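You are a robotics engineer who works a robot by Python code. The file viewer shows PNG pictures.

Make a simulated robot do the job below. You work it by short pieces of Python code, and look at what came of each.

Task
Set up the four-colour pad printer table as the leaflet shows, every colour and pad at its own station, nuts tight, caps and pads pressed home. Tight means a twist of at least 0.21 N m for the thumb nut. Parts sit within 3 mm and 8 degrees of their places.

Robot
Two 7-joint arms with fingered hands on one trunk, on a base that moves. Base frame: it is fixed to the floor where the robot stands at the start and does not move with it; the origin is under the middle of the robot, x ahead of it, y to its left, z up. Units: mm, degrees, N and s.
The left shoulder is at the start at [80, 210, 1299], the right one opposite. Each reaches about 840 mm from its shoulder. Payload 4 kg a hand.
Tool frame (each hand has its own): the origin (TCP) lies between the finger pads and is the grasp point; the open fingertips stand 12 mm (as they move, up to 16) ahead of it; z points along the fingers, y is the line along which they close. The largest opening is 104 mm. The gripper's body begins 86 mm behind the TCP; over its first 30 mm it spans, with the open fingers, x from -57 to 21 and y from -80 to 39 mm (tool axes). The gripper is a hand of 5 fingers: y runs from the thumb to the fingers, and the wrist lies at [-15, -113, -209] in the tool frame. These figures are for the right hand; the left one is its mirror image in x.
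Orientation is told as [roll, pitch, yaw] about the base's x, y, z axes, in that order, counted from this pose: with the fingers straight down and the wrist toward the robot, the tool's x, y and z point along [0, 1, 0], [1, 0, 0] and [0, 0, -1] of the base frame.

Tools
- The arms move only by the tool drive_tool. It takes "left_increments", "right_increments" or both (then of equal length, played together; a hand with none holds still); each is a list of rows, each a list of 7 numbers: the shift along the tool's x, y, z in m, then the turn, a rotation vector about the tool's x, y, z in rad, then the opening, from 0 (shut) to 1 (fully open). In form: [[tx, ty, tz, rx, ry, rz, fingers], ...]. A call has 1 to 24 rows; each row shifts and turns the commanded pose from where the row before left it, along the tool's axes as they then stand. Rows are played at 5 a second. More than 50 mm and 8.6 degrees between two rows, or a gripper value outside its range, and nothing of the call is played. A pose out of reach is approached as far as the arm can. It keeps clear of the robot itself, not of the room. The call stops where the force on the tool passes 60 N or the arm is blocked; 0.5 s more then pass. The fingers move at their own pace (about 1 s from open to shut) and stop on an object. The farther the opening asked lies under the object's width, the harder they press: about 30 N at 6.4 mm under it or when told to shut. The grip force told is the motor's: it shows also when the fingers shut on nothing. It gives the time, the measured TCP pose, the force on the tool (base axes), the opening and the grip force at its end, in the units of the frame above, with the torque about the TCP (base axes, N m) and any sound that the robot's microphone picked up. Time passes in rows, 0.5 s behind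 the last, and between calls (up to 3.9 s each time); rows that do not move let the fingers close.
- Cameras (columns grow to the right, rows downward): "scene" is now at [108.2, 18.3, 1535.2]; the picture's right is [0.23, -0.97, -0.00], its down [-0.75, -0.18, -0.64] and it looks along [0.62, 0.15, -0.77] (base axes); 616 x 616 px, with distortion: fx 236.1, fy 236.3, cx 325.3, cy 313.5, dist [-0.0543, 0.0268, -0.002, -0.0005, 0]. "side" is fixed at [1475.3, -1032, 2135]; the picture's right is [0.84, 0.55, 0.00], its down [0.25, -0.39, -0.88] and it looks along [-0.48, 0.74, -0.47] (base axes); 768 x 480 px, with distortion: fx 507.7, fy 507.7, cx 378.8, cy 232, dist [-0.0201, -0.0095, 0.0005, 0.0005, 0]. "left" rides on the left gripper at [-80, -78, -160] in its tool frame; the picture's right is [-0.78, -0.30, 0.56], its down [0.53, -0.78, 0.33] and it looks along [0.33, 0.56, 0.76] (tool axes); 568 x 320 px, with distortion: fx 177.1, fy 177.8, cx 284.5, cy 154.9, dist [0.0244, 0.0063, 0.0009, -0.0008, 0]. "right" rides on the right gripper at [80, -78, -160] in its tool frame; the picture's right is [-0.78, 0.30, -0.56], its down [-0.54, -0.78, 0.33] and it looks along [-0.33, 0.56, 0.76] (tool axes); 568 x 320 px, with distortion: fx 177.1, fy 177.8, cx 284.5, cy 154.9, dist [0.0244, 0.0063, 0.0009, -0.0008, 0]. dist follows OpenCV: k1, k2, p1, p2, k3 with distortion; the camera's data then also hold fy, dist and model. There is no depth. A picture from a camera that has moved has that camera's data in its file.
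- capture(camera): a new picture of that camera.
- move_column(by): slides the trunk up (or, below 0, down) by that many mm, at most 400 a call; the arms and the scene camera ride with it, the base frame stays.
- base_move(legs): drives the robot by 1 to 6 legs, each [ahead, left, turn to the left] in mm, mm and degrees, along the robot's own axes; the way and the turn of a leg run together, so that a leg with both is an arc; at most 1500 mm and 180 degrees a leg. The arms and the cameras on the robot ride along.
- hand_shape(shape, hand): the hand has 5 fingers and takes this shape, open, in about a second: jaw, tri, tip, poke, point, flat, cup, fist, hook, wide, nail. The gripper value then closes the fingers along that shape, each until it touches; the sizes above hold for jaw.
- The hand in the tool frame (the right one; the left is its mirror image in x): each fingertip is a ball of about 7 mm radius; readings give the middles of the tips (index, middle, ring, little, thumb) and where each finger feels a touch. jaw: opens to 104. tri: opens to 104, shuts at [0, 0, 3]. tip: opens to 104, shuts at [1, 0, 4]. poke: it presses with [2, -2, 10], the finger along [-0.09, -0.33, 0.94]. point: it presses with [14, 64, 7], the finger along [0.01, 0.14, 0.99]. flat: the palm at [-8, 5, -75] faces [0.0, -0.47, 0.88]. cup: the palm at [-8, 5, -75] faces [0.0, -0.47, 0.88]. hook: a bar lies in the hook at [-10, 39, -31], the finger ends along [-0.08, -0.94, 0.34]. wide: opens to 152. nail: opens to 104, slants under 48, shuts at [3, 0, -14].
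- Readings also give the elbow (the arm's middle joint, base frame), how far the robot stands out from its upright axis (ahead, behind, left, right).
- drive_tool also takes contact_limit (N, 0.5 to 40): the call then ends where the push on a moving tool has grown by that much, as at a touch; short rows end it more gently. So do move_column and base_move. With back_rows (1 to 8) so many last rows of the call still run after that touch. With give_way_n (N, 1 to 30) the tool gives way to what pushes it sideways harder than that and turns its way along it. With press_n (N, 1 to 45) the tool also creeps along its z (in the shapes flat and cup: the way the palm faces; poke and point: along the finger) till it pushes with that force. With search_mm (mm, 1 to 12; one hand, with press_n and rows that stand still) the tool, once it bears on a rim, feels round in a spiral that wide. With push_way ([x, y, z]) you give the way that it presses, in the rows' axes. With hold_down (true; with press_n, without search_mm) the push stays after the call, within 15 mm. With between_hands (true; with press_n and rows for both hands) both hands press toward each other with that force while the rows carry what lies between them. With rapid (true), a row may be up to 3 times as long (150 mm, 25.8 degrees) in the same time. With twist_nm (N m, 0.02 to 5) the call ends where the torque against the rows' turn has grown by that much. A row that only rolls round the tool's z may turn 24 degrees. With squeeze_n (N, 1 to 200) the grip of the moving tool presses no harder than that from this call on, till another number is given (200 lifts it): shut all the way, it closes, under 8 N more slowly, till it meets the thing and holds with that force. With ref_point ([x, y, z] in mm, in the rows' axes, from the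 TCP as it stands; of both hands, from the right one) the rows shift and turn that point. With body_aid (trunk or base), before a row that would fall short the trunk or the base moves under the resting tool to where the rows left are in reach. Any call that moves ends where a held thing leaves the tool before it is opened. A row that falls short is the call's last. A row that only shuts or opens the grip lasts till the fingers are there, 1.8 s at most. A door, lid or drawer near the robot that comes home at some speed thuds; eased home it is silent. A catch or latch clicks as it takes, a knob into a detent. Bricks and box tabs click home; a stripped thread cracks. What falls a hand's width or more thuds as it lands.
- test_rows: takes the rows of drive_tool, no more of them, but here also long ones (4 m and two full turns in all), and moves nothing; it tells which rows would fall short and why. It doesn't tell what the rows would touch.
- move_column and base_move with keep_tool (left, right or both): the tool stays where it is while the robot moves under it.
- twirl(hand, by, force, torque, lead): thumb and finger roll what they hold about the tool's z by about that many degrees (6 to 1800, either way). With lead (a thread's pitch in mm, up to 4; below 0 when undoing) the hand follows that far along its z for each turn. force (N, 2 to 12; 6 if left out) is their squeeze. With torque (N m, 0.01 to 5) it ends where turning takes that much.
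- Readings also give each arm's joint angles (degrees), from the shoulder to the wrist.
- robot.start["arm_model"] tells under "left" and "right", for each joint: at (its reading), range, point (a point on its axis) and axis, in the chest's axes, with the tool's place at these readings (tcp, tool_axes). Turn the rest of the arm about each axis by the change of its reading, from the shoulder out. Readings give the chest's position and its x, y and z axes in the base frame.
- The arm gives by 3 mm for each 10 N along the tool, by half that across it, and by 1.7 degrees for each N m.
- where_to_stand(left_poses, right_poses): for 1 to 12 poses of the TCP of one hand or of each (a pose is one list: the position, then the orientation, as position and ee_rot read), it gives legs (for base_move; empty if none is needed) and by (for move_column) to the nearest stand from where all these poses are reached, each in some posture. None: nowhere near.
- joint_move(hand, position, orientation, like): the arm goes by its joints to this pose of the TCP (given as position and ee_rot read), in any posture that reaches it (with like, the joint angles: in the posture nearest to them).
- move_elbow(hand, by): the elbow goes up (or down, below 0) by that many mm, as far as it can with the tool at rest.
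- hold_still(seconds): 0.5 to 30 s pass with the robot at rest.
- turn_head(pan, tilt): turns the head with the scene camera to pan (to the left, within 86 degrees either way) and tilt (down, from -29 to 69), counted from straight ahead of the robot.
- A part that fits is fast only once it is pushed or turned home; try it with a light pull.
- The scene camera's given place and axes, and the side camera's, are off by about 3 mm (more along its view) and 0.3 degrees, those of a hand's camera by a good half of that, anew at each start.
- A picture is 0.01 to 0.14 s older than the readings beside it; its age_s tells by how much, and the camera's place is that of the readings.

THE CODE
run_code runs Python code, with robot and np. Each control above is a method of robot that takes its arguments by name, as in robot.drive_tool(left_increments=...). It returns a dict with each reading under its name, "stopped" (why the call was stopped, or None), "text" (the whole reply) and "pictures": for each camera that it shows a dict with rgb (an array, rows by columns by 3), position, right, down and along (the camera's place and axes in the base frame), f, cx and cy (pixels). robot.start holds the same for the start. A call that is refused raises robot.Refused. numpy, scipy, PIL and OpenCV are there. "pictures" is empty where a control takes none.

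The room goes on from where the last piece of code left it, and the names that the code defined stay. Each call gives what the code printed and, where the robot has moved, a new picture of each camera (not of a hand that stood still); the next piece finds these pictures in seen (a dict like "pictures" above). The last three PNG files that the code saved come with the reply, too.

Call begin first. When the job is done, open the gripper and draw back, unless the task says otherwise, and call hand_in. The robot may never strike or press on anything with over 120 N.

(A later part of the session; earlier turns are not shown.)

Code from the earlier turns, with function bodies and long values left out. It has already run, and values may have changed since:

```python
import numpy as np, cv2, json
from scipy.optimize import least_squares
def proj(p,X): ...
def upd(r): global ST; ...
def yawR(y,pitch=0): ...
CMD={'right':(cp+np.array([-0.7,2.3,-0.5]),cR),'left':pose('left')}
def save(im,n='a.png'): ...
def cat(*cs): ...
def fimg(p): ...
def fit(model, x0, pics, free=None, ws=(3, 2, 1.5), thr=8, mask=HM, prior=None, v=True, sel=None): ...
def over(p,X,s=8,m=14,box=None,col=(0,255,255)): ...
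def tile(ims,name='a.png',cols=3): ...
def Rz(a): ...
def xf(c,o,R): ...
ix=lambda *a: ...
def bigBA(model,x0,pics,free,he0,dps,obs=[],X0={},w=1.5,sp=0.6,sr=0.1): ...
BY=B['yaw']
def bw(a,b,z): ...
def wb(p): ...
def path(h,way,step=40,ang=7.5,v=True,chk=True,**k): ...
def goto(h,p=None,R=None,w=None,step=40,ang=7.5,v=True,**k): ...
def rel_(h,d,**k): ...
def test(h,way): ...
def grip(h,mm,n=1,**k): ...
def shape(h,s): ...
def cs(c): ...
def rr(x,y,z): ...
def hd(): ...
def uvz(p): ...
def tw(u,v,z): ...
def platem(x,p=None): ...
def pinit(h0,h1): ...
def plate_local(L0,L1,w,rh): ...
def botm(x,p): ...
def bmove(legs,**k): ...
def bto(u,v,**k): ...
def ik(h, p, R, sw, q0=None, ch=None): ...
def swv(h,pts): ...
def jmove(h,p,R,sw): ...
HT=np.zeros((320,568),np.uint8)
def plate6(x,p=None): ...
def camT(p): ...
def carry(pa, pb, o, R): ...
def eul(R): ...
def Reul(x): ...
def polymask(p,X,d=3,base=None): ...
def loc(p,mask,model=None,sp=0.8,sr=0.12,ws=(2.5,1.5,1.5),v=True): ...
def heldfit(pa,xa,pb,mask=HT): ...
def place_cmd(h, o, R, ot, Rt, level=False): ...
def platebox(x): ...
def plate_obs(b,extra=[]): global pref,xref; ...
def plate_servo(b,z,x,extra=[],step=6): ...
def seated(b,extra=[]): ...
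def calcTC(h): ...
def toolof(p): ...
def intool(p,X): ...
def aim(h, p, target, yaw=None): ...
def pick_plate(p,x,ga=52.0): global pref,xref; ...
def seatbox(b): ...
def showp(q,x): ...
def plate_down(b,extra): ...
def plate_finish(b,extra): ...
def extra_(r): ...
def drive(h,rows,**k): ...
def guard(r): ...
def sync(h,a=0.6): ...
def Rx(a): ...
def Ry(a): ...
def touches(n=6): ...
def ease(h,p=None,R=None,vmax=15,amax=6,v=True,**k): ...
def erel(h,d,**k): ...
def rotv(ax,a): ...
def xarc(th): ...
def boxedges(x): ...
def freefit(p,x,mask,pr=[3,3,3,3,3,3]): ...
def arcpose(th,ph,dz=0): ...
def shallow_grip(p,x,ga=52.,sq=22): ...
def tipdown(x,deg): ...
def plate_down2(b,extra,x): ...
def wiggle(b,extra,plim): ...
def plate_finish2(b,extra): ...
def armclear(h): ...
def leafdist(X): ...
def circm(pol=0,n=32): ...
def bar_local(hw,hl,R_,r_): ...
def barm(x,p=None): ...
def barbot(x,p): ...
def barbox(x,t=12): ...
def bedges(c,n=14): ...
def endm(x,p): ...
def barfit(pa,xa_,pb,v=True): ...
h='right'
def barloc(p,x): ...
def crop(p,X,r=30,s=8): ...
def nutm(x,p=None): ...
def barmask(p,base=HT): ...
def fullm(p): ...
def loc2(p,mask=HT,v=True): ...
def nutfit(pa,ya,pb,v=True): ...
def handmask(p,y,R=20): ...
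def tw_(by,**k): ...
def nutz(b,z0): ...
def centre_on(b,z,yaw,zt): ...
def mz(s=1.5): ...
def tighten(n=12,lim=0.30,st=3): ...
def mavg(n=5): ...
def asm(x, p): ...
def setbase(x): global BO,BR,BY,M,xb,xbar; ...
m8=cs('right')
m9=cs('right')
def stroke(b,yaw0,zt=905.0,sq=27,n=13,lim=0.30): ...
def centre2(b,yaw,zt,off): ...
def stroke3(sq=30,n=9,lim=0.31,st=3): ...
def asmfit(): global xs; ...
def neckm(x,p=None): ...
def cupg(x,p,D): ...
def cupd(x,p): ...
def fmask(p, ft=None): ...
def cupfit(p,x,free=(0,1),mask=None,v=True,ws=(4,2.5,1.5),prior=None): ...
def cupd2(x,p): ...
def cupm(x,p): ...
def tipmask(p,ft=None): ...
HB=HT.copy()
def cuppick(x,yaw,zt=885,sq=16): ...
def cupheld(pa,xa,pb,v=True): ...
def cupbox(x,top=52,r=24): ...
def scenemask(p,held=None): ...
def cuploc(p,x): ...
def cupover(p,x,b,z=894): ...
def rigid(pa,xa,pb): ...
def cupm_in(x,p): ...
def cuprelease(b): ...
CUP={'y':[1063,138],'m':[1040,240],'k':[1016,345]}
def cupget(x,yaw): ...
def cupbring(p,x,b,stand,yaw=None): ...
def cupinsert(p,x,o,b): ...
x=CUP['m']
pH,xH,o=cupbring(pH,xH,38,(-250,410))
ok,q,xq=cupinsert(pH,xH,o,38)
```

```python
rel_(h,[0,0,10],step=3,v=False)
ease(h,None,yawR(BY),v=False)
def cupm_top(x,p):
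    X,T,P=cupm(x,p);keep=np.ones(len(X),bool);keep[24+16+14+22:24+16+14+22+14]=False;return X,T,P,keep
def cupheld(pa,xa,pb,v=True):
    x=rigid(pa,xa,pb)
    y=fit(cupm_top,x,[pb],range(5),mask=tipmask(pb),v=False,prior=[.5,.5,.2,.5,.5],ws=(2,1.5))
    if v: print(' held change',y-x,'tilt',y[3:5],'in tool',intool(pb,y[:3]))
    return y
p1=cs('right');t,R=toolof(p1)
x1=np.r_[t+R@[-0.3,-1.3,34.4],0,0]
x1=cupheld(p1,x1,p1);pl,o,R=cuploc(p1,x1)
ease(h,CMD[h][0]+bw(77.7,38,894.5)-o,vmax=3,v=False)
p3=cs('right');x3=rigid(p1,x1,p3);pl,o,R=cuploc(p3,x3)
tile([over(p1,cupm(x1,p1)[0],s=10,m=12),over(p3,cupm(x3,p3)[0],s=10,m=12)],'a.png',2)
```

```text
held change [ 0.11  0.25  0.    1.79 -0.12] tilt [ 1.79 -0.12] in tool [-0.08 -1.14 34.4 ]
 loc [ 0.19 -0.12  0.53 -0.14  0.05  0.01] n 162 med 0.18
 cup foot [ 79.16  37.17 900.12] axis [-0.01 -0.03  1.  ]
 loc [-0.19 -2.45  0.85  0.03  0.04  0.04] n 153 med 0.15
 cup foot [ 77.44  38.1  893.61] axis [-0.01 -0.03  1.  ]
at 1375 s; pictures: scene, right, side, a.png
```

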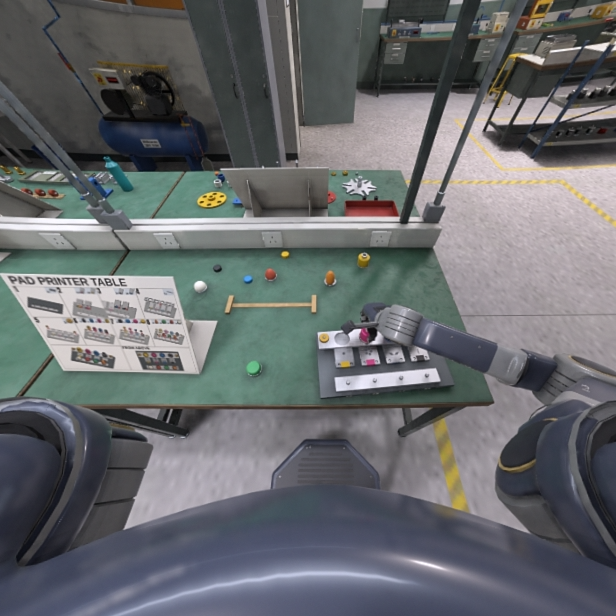

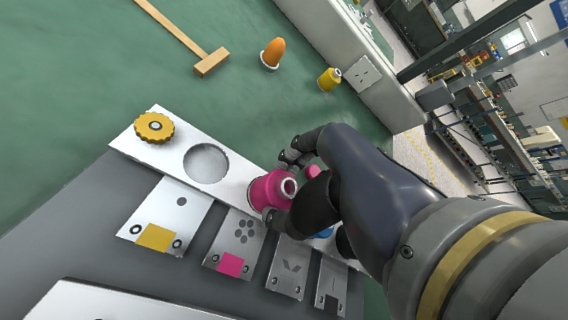

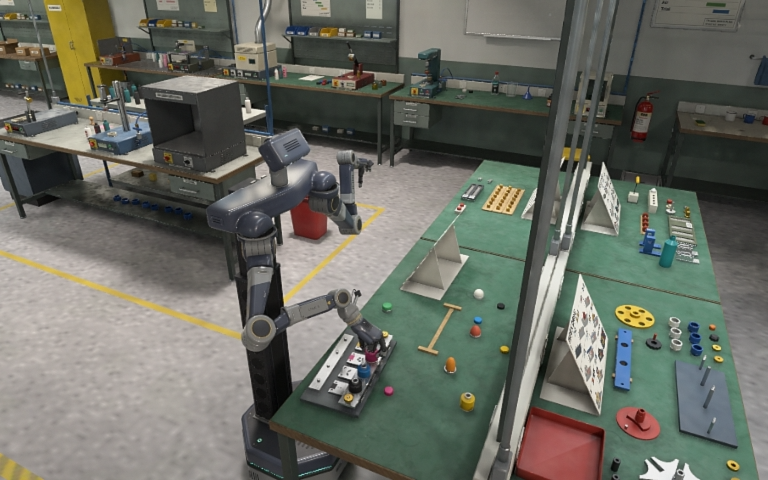

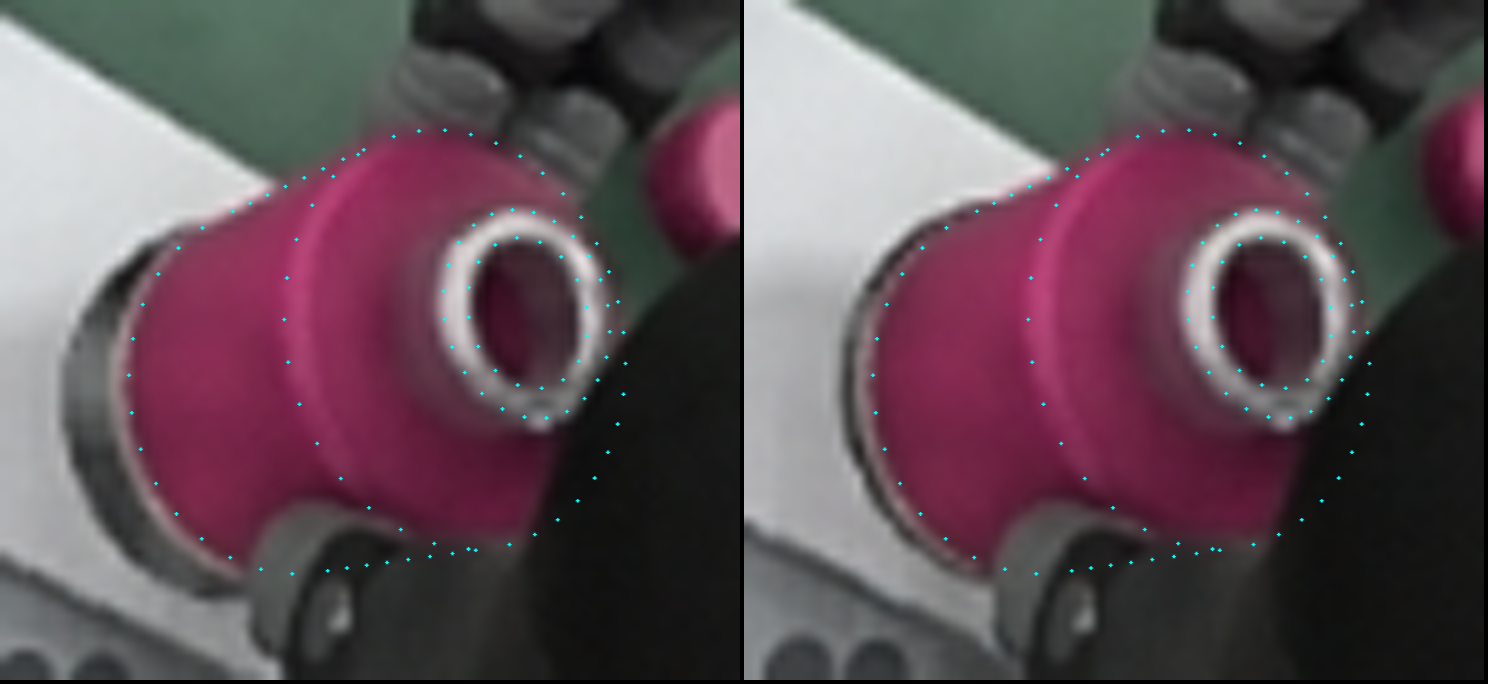

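```python
ok,q,xq=cupinsert(p3,x3,o,38)
if ok:
    pl,xf_=cuprelease(38)
    save(over(pl,cupm(xf_,pl)[0],s=8,m=25),'a.png')
```

```text
right p [705.8, 121.9, 910.4] rot [-0.1, -0.3, 12.4] F [1.0, -0.3, -0.3] M [-0.02, -0.03, 0.06] w 34.6 g 15.7 stop: stopped in row 18 (right hand): the force on the tool changed by as much as was asked; the commanded pose now lies on the row's line, as far along as the tool got
    meas-cmd [ 0.87  1.31 -0.57] [-0.03 -0.31 -0.08] q [52.7, 55.0, -108.6, 106.3, 17.7, -65.9, 64.9] elb [497.0, -203.1, 1135.4]
 loc [-0.34  0.17  2.43 -0.02 -0.04  0.04] n 142 med 0.19
 cup foot [ 77.66  38.51 876.94] axis [-0.01 -0.03  1.  ]
push [-0.8, 0.1, 2.8] [706.0, 121.7, 910.0] []
 loc [ 0.35 -1.43  0.13 -0.06  0.02 -0.02] n 166 med 0.16
 fit [705.04 120.99 878.82   0.     0.  ] sd [0.26 0.18 0.56] n [81] med px 0.13
seated [ 76.64  38.34 878.82]
at 1386 s; pictures: scene, right, side, a.png
```

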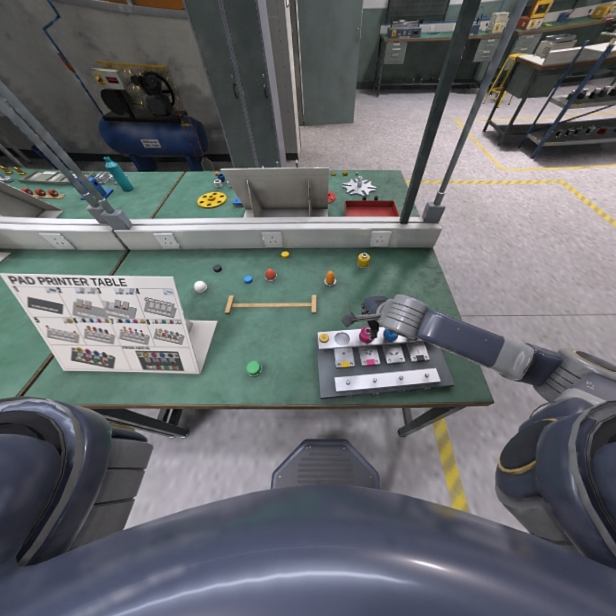

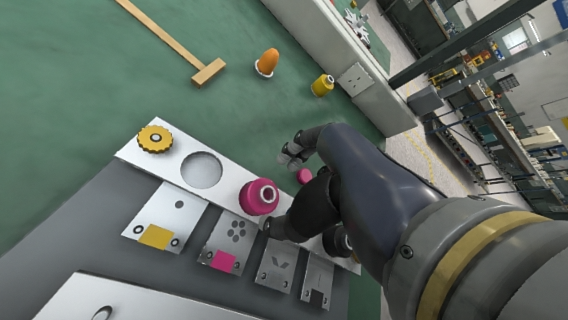

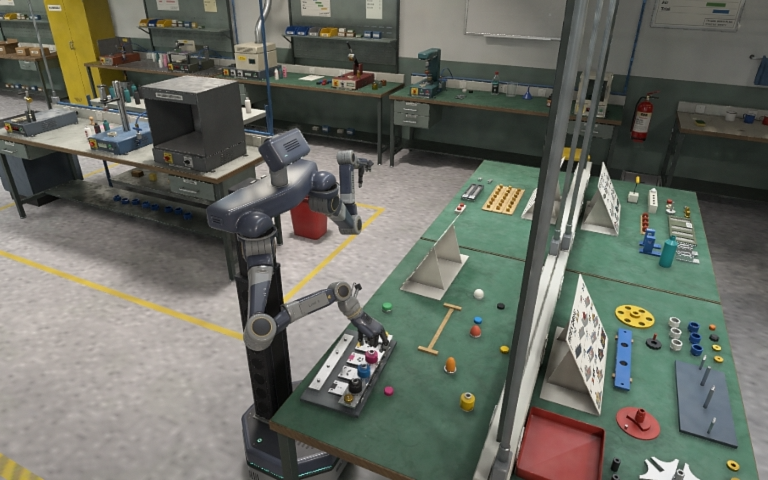

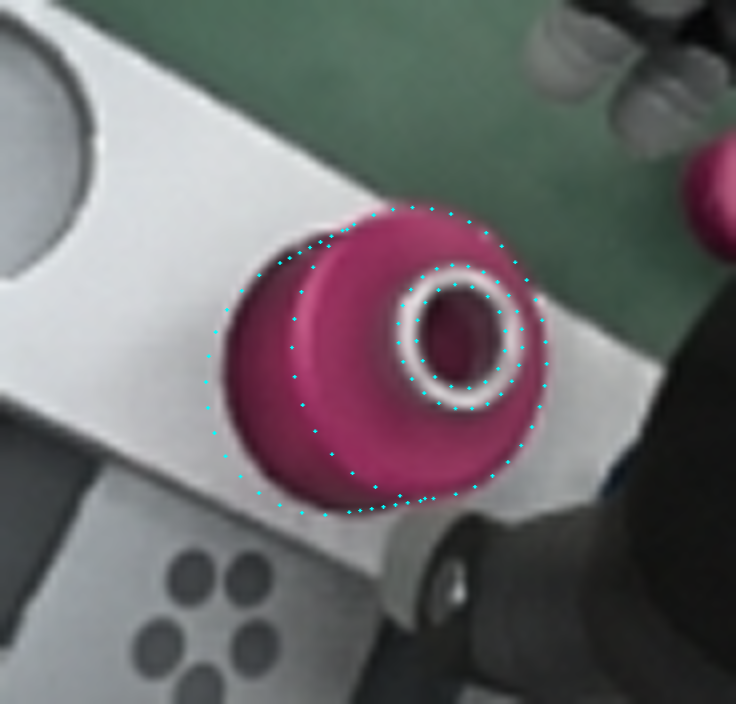

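```python
goto(h,[880,60,990],yawR(15),w=68/104,v=False)
r=bto(-125,410)
x=CUP['y']
print(test(h,[(np.array([x[0],x[1],965.]),yawR(12),None),(np.array([x[0],x[1],884.]),yawR(12),None)])['text'][:50])
pH,xH=cupget(CUP['y'],12)
pH,xH,o=cupbring(pH,xH,114,(-240,420))
```

```text
base [351.7, 200.3, 6.9] [-129.84  410.81] None
every row is in reach
right fingertips at the last pose, as now bent (base frame): [[1104.0, 158.0, 882.0], [1108.0, 142.0, 882.0], [1064.0, 115.0, 941.0], [1066.0, 103.0, 948.0], [1025.0, 132.0, 883.0]]
every row is in reach
right fingertips at the last
 fit [1066.77  141.77  850.      0.      0.  ] sd [0.07 0.08] n [102] med px 0.17
right p [1066.4, 141.6, 901.2] rot [0.0, -0.1, 12.2] F [-0.5, 0.0, 0.1] M [-0.04, -0.03, -0.02] w 67.7 g 0.1 stop: None
    meas-cmd [-1.92  1.04  2.55] [ 0.02 -0.1   0.36] q [19.3, 65.7, -85.4, 44.2, 50.5, -42.2, 31.7] elb [723.8, -78.1, 1175.0]
 cup [1068.61  141.93] [ 0.04  0.3  50.06]
 cup [1067.5   141.68] [ 0.78 -1.57 40.78]
right p [1067.9, 141.9, 884.5] rot [-0.1, 0.1, 12.1] F [0.1, 0.0, -0.7] M [-0.03, 0.04, -0.01] w 35.8 g 13.8 stop: None
[[8.9, 23.6, 4.0], [-9.5, 23.7, 4.7], [-24.3, -7.0, -62.8], [-36.0, -7.7, -67.5], [0.2, -28.0, 3.1]] [[6.9, 20.1, 4.3], [-7.0, 20.0, 3.7], None, None, [0.4, -23.2, 3.3]]
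 fit [1065.22  142.22  850.      1.83    2.15] sd [0.16 0.16 0.24 0.22] n [58] med px 0.14
[ 2.23 -2.27 35.8 ]
right p [1067.3, 141.5, 910.1] rot [-0.1, 0.0, 12.1] F [0.5, 0.9, -1.2] M [-0.03, 0.02, 0.0] w 34.8 g 15.1 stop: None
    meas-cmd [-1.34  0.    1.29] [-0.1  -0.02  0.08] q [19.9, 67.0, -86.0, 45.8, 51.0, -43.6, 32.4] elb [723.4, -80.2, 1180.1]
 held change [ 0.12  0.19  0.07 -0.34 -0.04] tilt [1.62 1.98] in tool [ 2.38 -2.11 35.73]
base [242.9, 194.6, 7.3] [-238.49  418.79] None
 held change [ 0.    0.23 -0.01  0.87 -0.26] tilt [2.49 1.7 ] in tool [ 2.61 -2.07 35.74]
 loc [ 0.53 -0.54 -0.3   0.1  -0.12 -0.05] n 131 med 0.19
 cup foot [ 78.74 116.18 954.13] axis [ 0.02 -0.05  1.  ]
right p [689.2, 195.2, 936.9] rot [-2.9, -1.2, 12.4] F [0.3, 0.2, -1.5] M [-0.01, -0.01, -0.01] w 35.7 g 15.9 stop: None
    meas-cmd [0.45 0.8  0.98] [ 0.01 -0.07 -0.08] q [33.8, 58.7, -105.5, 107.9, 17.4, -80.0, 78.1] elb [570.9, -137.9, 1149.5]
 loc [-0.12 -0.22  1.1   0.05  0.03  0.04] n 90 med 0.16
 cup foot [ 77.31 115.35 900.84] axis [-0. -0.  1.]
 loc [ 0.15 -0.23  0.97  0.13 -0.03 -0.03] n 79 med 0.15
 cup foot [ 78.19 113.12 894.15] axis [-0. -0.  1.]
at 1417 s; pictures: scene, right, left, side, a.png
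```

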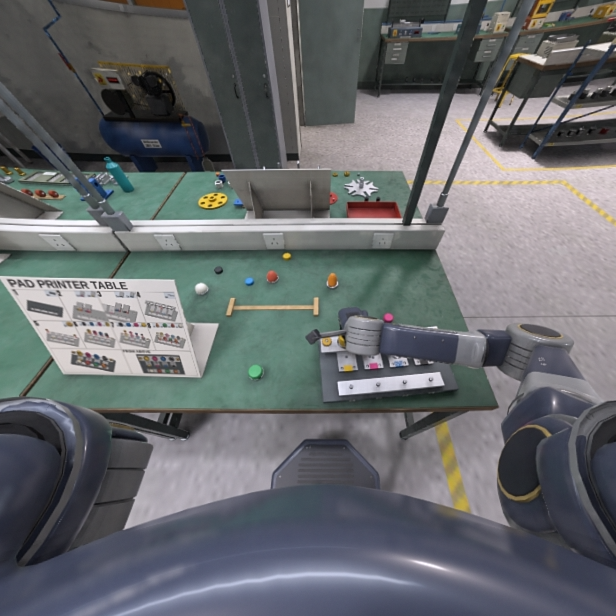

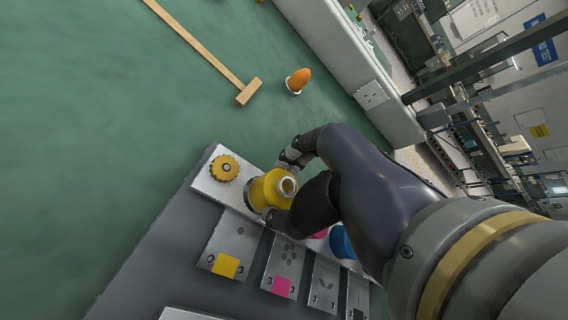

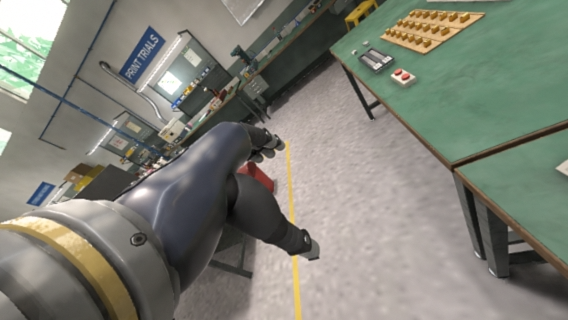

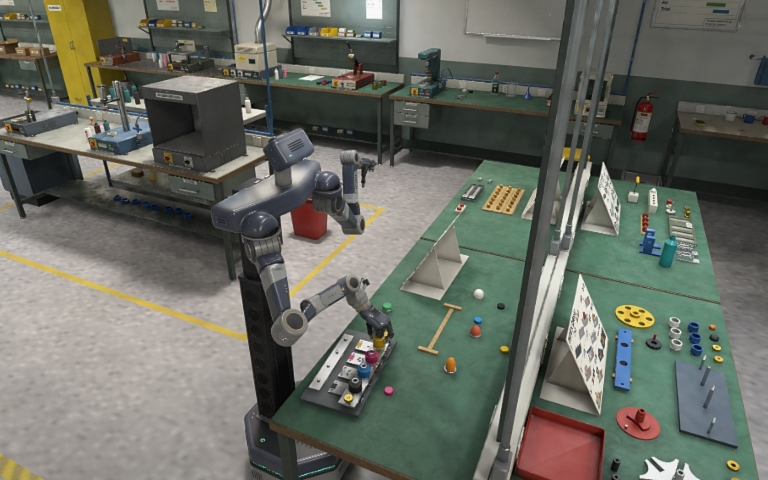

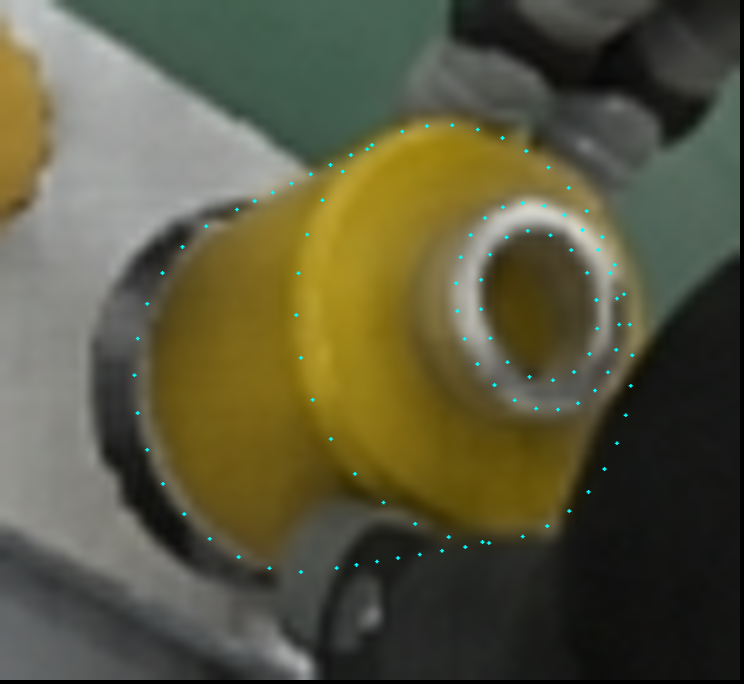

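```python
rel_(h,[0,0,7],step=3,v=False)
ease(h,None,yawR(BY),v=False)
p1=cs('right');t,R=toolof(p1)
x1=np.r_[t+R@[0.2,-1.0,35.2],0,0]
x1=cupheld(p1,x1,p1);pl,o,R=cuploc(p1,x1)
ease(h,CMD[h][0]+bw(77.7,114,894.5)-o,vmax=3,v=False)
p3=cs('right');x3=rigid(p1,x1,p3);pl,o,R=cuploc(p3,x3)
tile([over(p1,cupm(x1,p1)[0],s=10,m=12),over(p3,cupm(x3,p3)[0],s=10,m=12)],'a.png',2)
```

```text
held change [0.21 0.7  0.06 1.23 0.17] tilt [1.23 0.17] in tool [ 0.84 -0.65 35.14]
 loc [ 0.52 -1.21 -0.4   0.15 -0.02 -0.03] n 99 med 0.17
 cup foot [ 78.69 113.31 901.74] axis [-0.   -0.02  1.  ]
 loc [ 0.37 -0.07  0.57  0.1  -0.07  0.03] n 79 med 0.15
 cup foot [ 77.31 114.37 893.56] axis [-0.   -0.02  1.  ]
at 1423 s; pictures: scene, right, side, a.png
```

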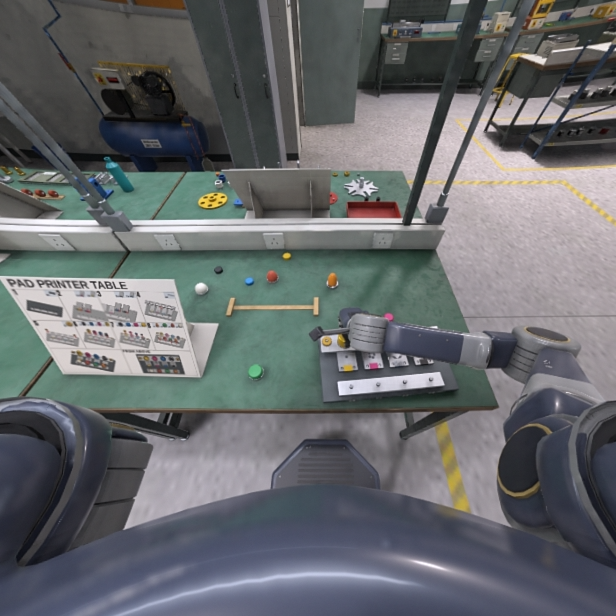

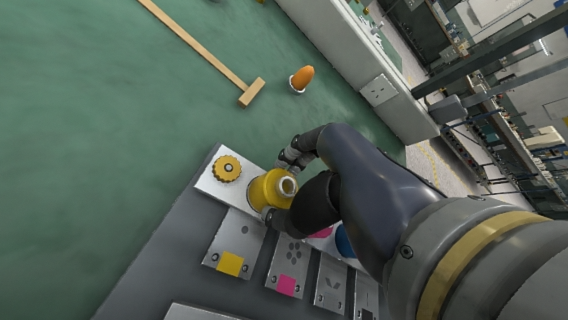

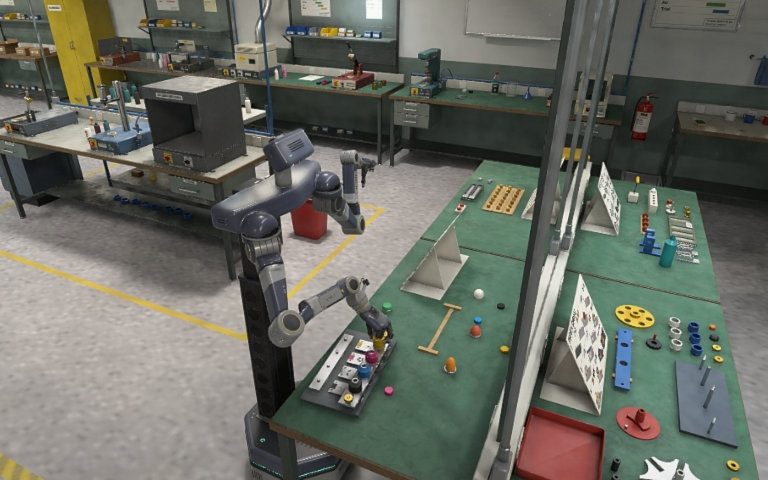

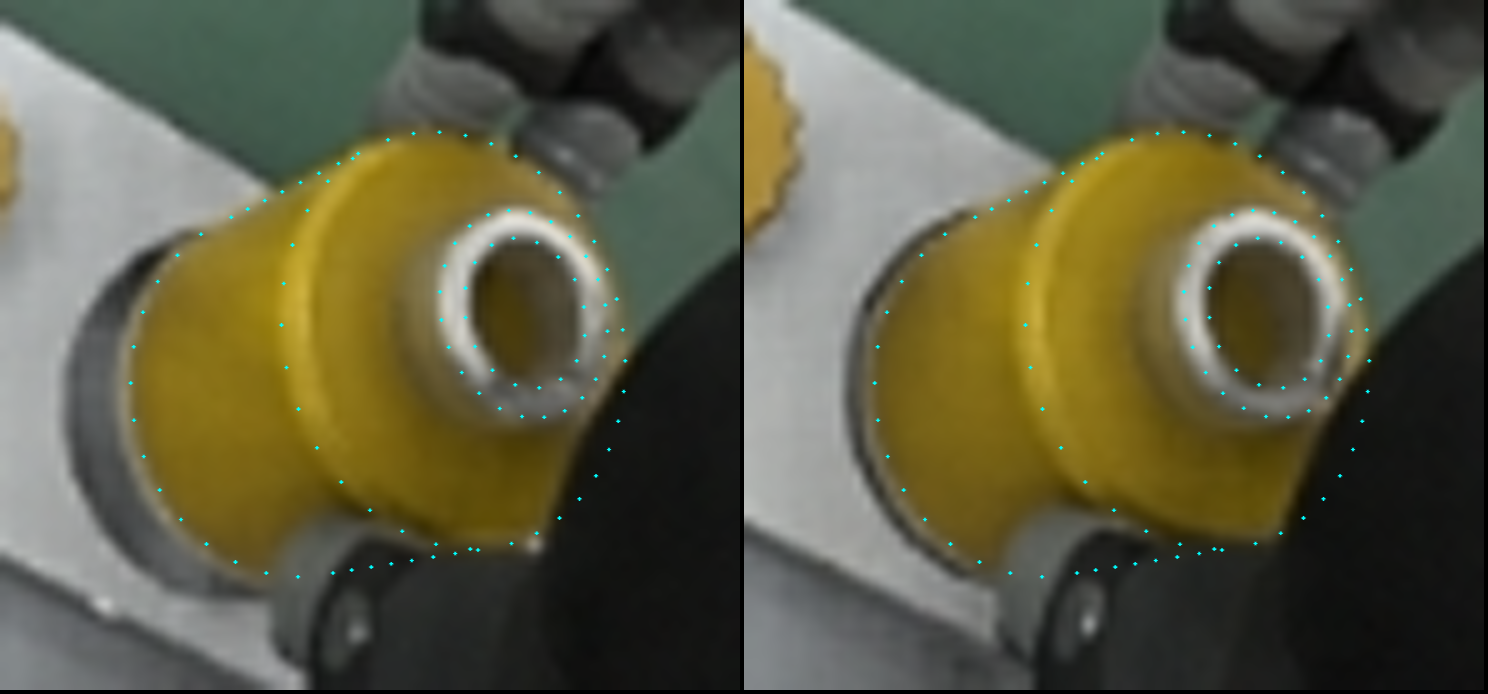

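```python
ok,q,xq=cupinsert(p3,x3,o,114)
assert ok
pl,xf_=cuprelease(114)
V=[pl]
for a,b,z,yaw in((60,30,985,10),(110,-60,985,0),(40,-130,985,25),(150,-20,975,10)):
    goto(h,bw(a,b,z),yawR(yaw),v=False);p=cs('right');V.append(loc2(p,scenemask(p)))
NECK={}
for b in(114,38,-38,-114):
    pics=[p for p in V if (lambda u:(10<u[0]<558 and 10<u[1]<310 and HT[int(u[1]),int(u[0])]==0))(proj(p,bw(78,b,927)[None])[0])]
    x=fit(neckm,[*bw(78,b,927),10.6,7.7],pics,mask=HT,v=True);NECK[b]=wb(x[:3]);print(b,len(pics),NECK[b])
tile([over(p,np.concatenate([neckm([*bw(*NECK[b]),10.6,7.7])[0] for b in NECK]),s=2,box=(0,0,400,320)) for p in V[1:]],'a.png',2)
```

```text
right p [689.0, 194.2, 912.0] rot [0.0, 0.1, 12.2] F [0.7, -0.3, -1.8] M [0.0, 0.02, -0.02] w 34.5 g 16.2 stop: stopped in row 18 (right hand): the force on the tool changed by as much as was asked; the commanded pose now lies on the row's line, as far along as the tool got
    meas-cmd [ 0.28  0.83 -0.  ] [-0.02  0.1  -0.28] q [37.1, 56.3, -107.9, 105.4, 16.4, -73.9, 77.9] elb [561.4, -142.6, 1140.1]
 loc [ 0.1   0.09  0.54  0.05 -0.04  0.12] n 71 med 0.18
 cup foot [ 77.95 114.12 876.67] axis [-0.   -0.02  1.  ]
push [-0.4, -1.4, 4.5] [689.7, 195.5, 911.8] []
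 loc [-0.08 -0.03 -0.53  0.   -0.05  0.02] n 105 med 0.16
 fit [688.24 195.86 880.15   0.     0.  ] sd [0.27 0.2  0.57] n [83] med px 0.13
seated [ 76.41 115.07 880.15]
 loc [ 1.1  -0.42  0.65 -0.05  0.03 -0.02] n 182 med 0.16
 loc [ 0.02  0.29  1.34  0.08  0.05 -0.07] n 114 med 0.19
 loc [ 0.13 -0.81 -0.54  0.05 -0.04 -0.06] n 191 med 0.12
 loc [ 1.01 -1.46 -0.58  0.1  -0.02  0.12] n 70 med 0.18
 fit [689.69 194.79 927.94  10.48   7.72] sd [0.04 0.05 0.09 0.04 0.04] n [48, 48, 47, 46, 21] med px 0.17
114 5 [ 77.6  113.71 927.94]
 fit [705.73 120.63 927.78  10.52   7.8 ] sd [0.06 0.05 0.15 0.04 0.05] n [48, 48, 48, 46] med px 0.19
38 4 [ 77.23  37.84 927.78]
 fit [723.01  46.6  927.11  10.7    7.71] sd [0.06 0.06 0.14 0.05 0.05] n [48, 48, 48] med px 0.10
-38 3 [ 78.11 -38.17 927.11]
 fit [738.86 -26.5  927.06  10.92   7.55] sd [0.09 0.11 0.17 0.07 0.08] n [15, 48, 48] med px 0.14
-114 3 [  77.79 -112.97  927.06]
at 1442 s; pictures: scene, right, side, a.png
```

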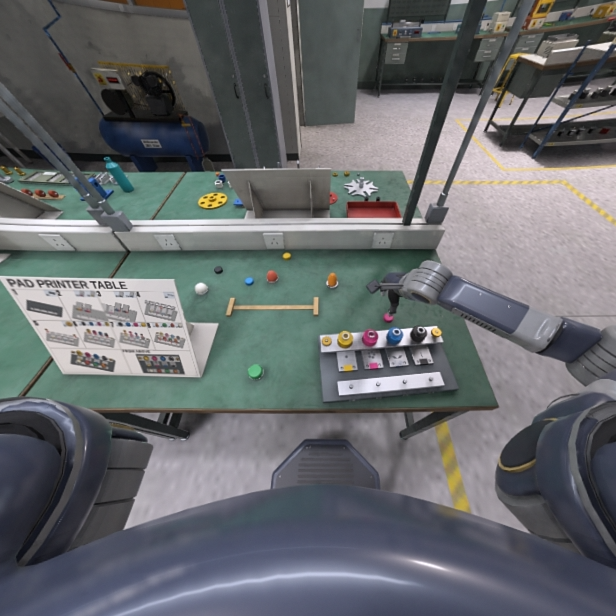

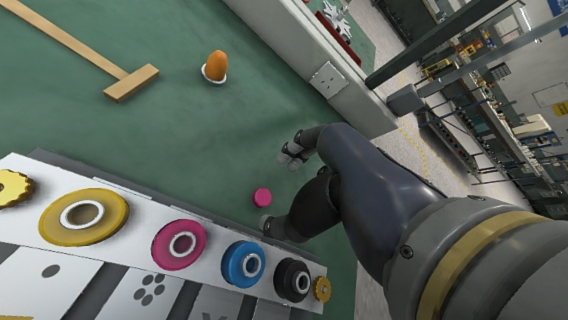

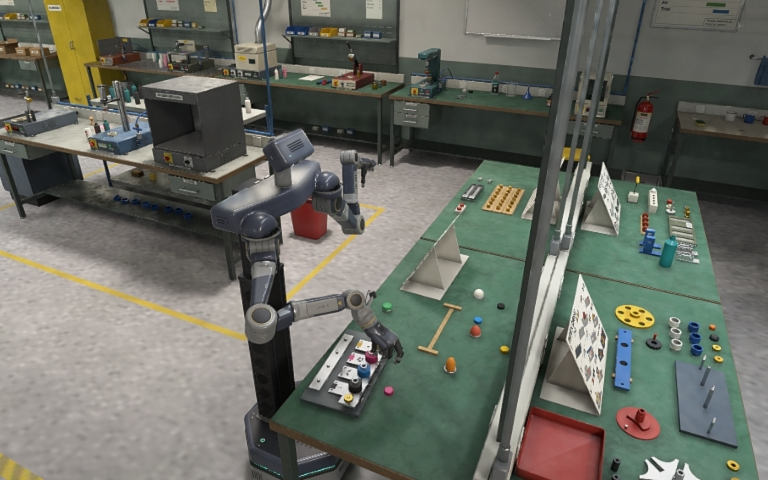

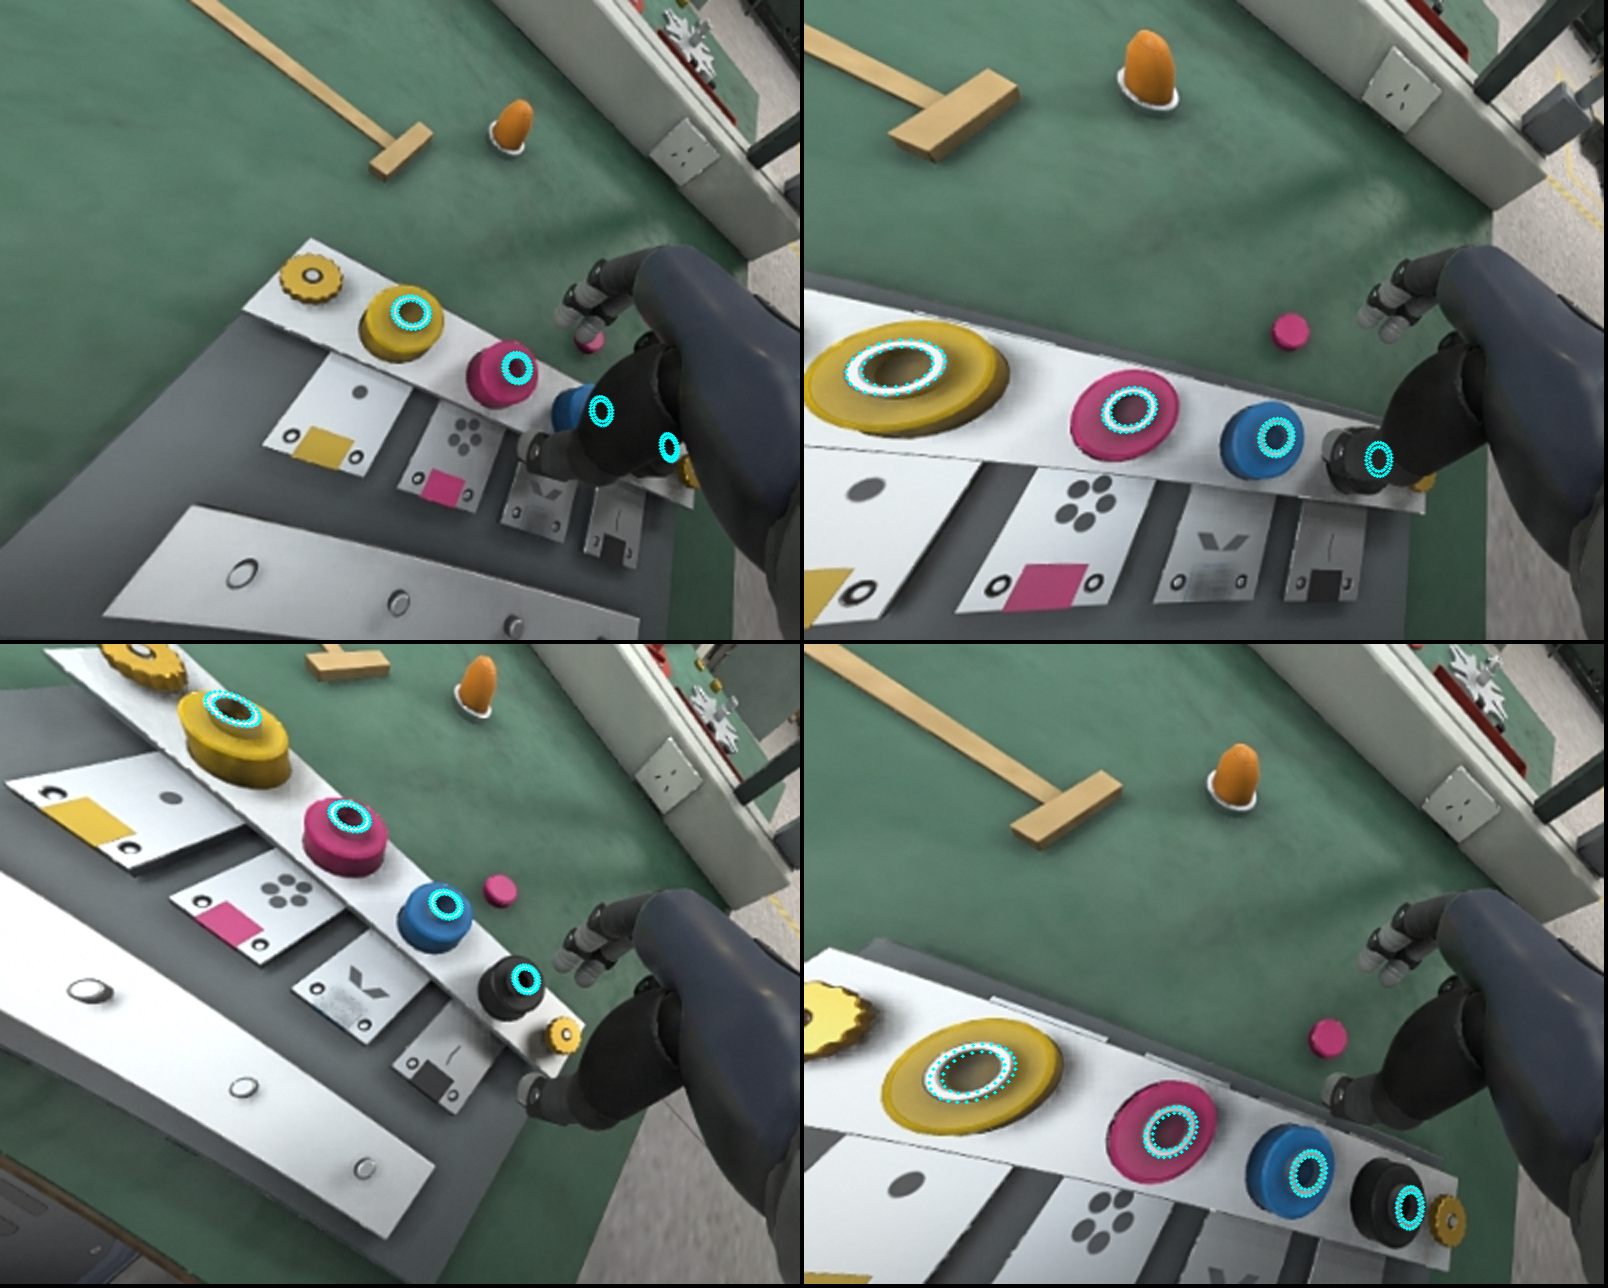

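```python
goto(h,[825,20,975],yawR(10),v=False)
goto(h,[840,10,925],yawR(-15),v=False,step=20);g1=cs('right')
goto(h,[850,54,925],yawR(20),v=False,step=20);g2=cs('right')
KD=dict(R=15.5,Rt=14.0,H=13.5,Hs=12.0)
def capg(x,p,D):
    R=Rx(x[3])@Ry(x[4]);o=np.array(x[:3]);c=R.T@(camT(p)[0]-o)
    ph=np.arctan2(c[1],c[0]);al=np.arccos(min(1,D['R']/np.hypot(c[0],c[1])))
    def arc(z,r,a0,a1,n):
        a=np.linspace(a0,a1,n);return np.c_[r*np.cos(a),r*np.sin(a),np.full(n,z)],np.c_[-np.sin(a),np.cos(a),np.zeros(n)]
    cs_=[arc(D['H'],D['Rt'],ph-al*.9,ph+al*.9,14),arc(D['Hs'],D['R'],ph+al,ph+2*np.pi-al,22),arc(0.3,D['R'],ph-al*.95,ph+al*.95,16)]
    for s in(1,-1):
        a=ph+s*al;z=np.linspace(2,D['Hs']-2,3);cs_.append((np.c_[np.full(3,D['R']*np.cos(a)),np.full(3,D['R']*np.sin(a)),z],np.tile([0,0,1.],(3,1))))
    X,T=xf(cat(*cs_),o,R);return X,T,np.r_[np.ones(14),np.zeros(22+16+6)]
def capm(x,p): return capg(x,p,KD)
def capd(x,p): return capg([x[4],x[5],850,0,0],p,dict(zip(KD,x[:4])))
GP=[V[2],V[3],V[4],g1,g2]
xk=fit(capd,np.r_[list(KD.values()),818.5,54],GP,mask=HB,ws=(3,2,1.5,1.2))
tile([over(p,capd(xk,p)[0],s=12,m=8) for p in GP]+[crop(m9,[818,54,856],18,12)],'a.png',3)
```

```text
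fit [ 14.49  14.97   6.35  11.73 820.94  54.48] sd [0.08 0.26 0.91 0.31 0.11 0.08] n [49, 39, 48, 47, 48] med px 0.24
at 1448 s; pictures: scene, right, side, a.png
```

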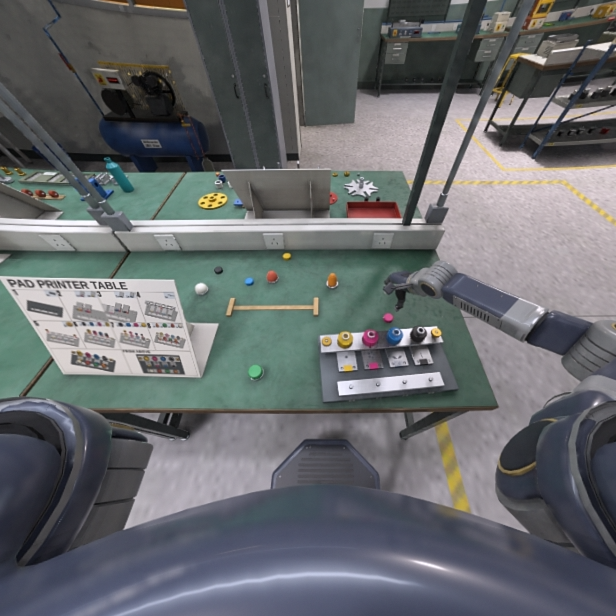

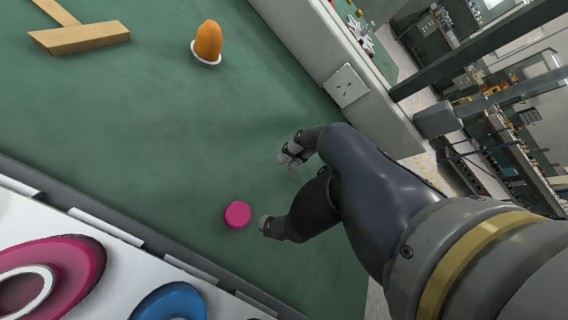

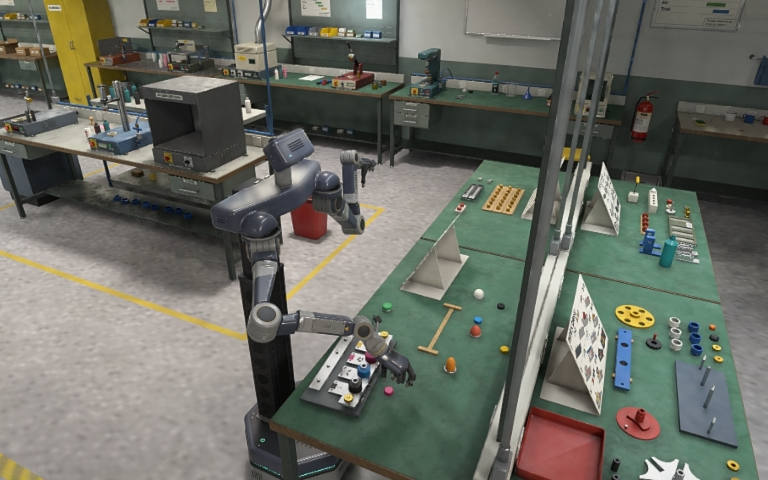

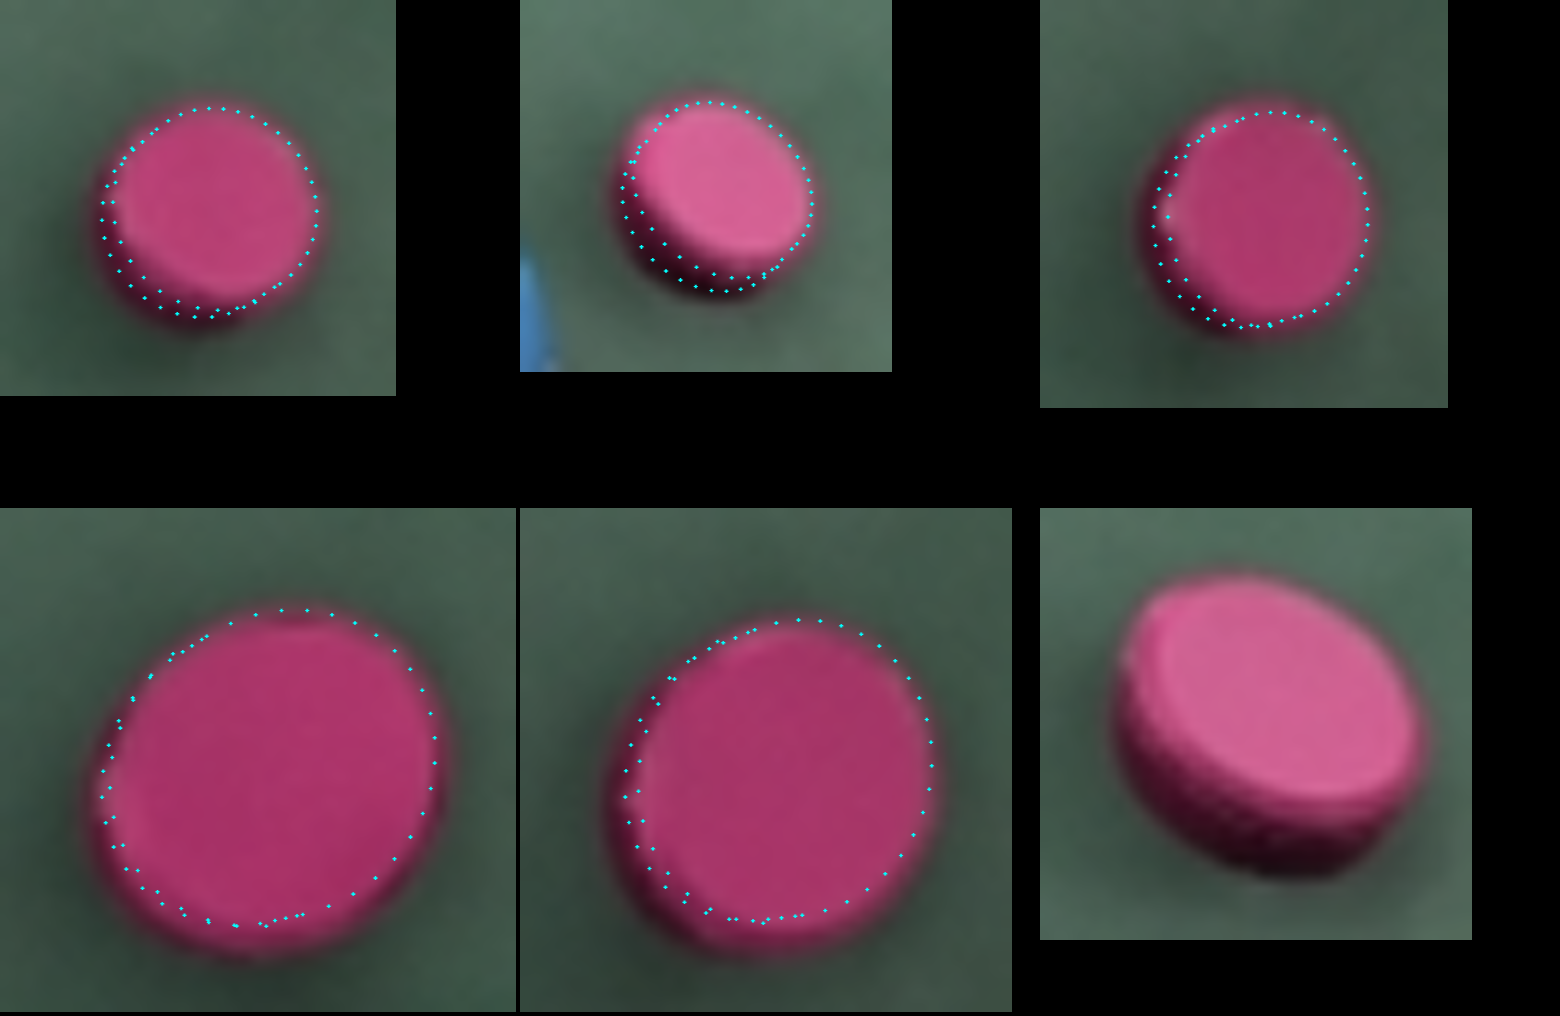

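```python
def revpts(prof,x,n=72):
    a=np.linspace(0,2*np.pi,n,endpoint=False)
    X=np.concatenate([np.c_[r*np.cos(a),r*np.sin(a),np.full(n,z)] for r,z in prof])
    return X@(Rx(x[3])@Ry(x[4])).T+np.array(x[:3])
def outline(p,X,N=48):
    uv=proj(p,X);hv=uv[cv2.convexHull(uv.astype(np.float32),returnPoints=False)[:,0]]
    hv=np.r_[hv,hv[:1]];s=np.r_[0,np.cumsum(np.linalg.norm(np.diff(hv,axis=0),axis=1))]
    f=lambda t:np.c_[np.interp(t%s[-1],s,hv[:,0]),np.interp(t%s[-1],s,hv[:,1])]
    t=np.linspace(0,s[-1],N,endpoint=False);P=f(t);T=f(t+.8)-f(t-.8);T/=np.linalg.norm(T,axis=1)[:,None]
    n=np.c_[T[:,1],-T[:,0]];n*=np.sign(((P-P.mean(0))*n).sum(1))[:,None];return P,n,T
def outedges(p,P,n,T,w,mask,thr=7):
    s=np.arange(-w-1.5,w+1.51,0.25);pts=P[:,None,:]+s[None,:,None]*n[:,None,:];im=fimg(p);pr=0
    for o in(-.6,0,.6):
        q=(pts+o*T[:,None,:]).astype(np.float32);pr=pr+cv2.remap(im,q[...,0],q[...,1],cv2.INTER_CUBIC)/3
    gm=np.linalg.norm(pr[:,4:]-pr[:,:-4],axis=2)/np.sqrt(3);sg=s[2:-2];off=np.zeros(len(P));ok=np.zeros(len(P),bool)
    for i,g in enumerate(gm):
        pk=[k for k in range(2,len(g)-2) if g[k]>=g[k-1] and g[k]>g[k+1] and g[k]>max(thr,0.35*g.max())]
        if pk:
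            k=pk[-1];a,b,c=g[k-2],g[k],g[k+2];off[i]=sg[k]+np.clip(.25*(a-c)/(a-2*b+c-1e-9),-.3,.3);ok[i]=True
    u=np.round(P+2*n).astype(int);ok&=(u[:,0]>3)&(u[:,0]<564)&(u[:,1]>3)&(u[:,1]<316)
    if mask is not None: ok&=mask[np.clip(u[:,1],0,319),np.clip(u[:,0],0,567)]==0
    return ok,P+off[:,None]*n
def silfit(pts,x0,pics,free,ws=(3,2,1.5),masks=None,prior=None,v=True,N=48):
    x=np.array(x0,float);xi=x.copy();free=list(free)
    for w in ws:
        E=[]
        for j,p in enumerate(pics):
            P,n,T=outline(p,pts(x,p),N);ok,e=outedges(p,P,n,T,w,HB if masks is None else masks[j]);E.append((n[ok],(e*n).sum(1)[ok],e[ok]))
        def res(z):
            y=x.copy();y[free]=z;r=[((proj(p,pts(y,p))@n.T).max(0)-d)/.3 for p,(n,d,e) in zip(pics,E)]
            if prior is not None: r.append(((y-xi)/np.array(prior))[free])
            return np.concatenate(r)
        s=least_squares(res,x[free],loss='cauchy',max_nfev=30,diff_step=None);x[free]=s.x
    if v: print(' sil',x,'n',[len(e[1]) for e in E],'med px %.2f'%(.3*np.median(np.abs(s.fun))))
    return x
def silover(p,X,s=10,m=8):
    uv=proj(p,X);i=cv2.convexHull(uv.astype(np.float32),returnPoints=False)[:,0];return over(p,X[i],s=s,m=m)
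def capprof(R,H,c): return [(R,0),(R,H-c),(R-c*.3,H-c*.3),(R-c,H)]
GP=[V[2],V[3],V[4],g1,g2,m9,m8]
def capd(x,p):
    i=[id(q) for q in GP].index(id(p));return revpts(capprof(*x[:3]),[x[3+2*i],x[4+2*i],850,0,0])
x0=np.r_[16,14,2.5,np.tile([820,54.5],len(GP))]
xk=silfit(capd,x0,GP,[0,1]+list(range(3,len(x0))),ws=(3,2,1.5,1.5))
tile([silover(p,capd(xk,p),12) for p in GP[1:]],'a.png',3)
```

```text
sil [ 15.32  14.47   2.5  819.61  54.85 819.05  54.05 820.41  55.75 820.1   54.35 819.31  54.15 818.2   55.03 818.19  53.25] n [44, 48, 48, 48, 47, 48, 48] med px 0.19
at 1448 s; pictures: a.png
```

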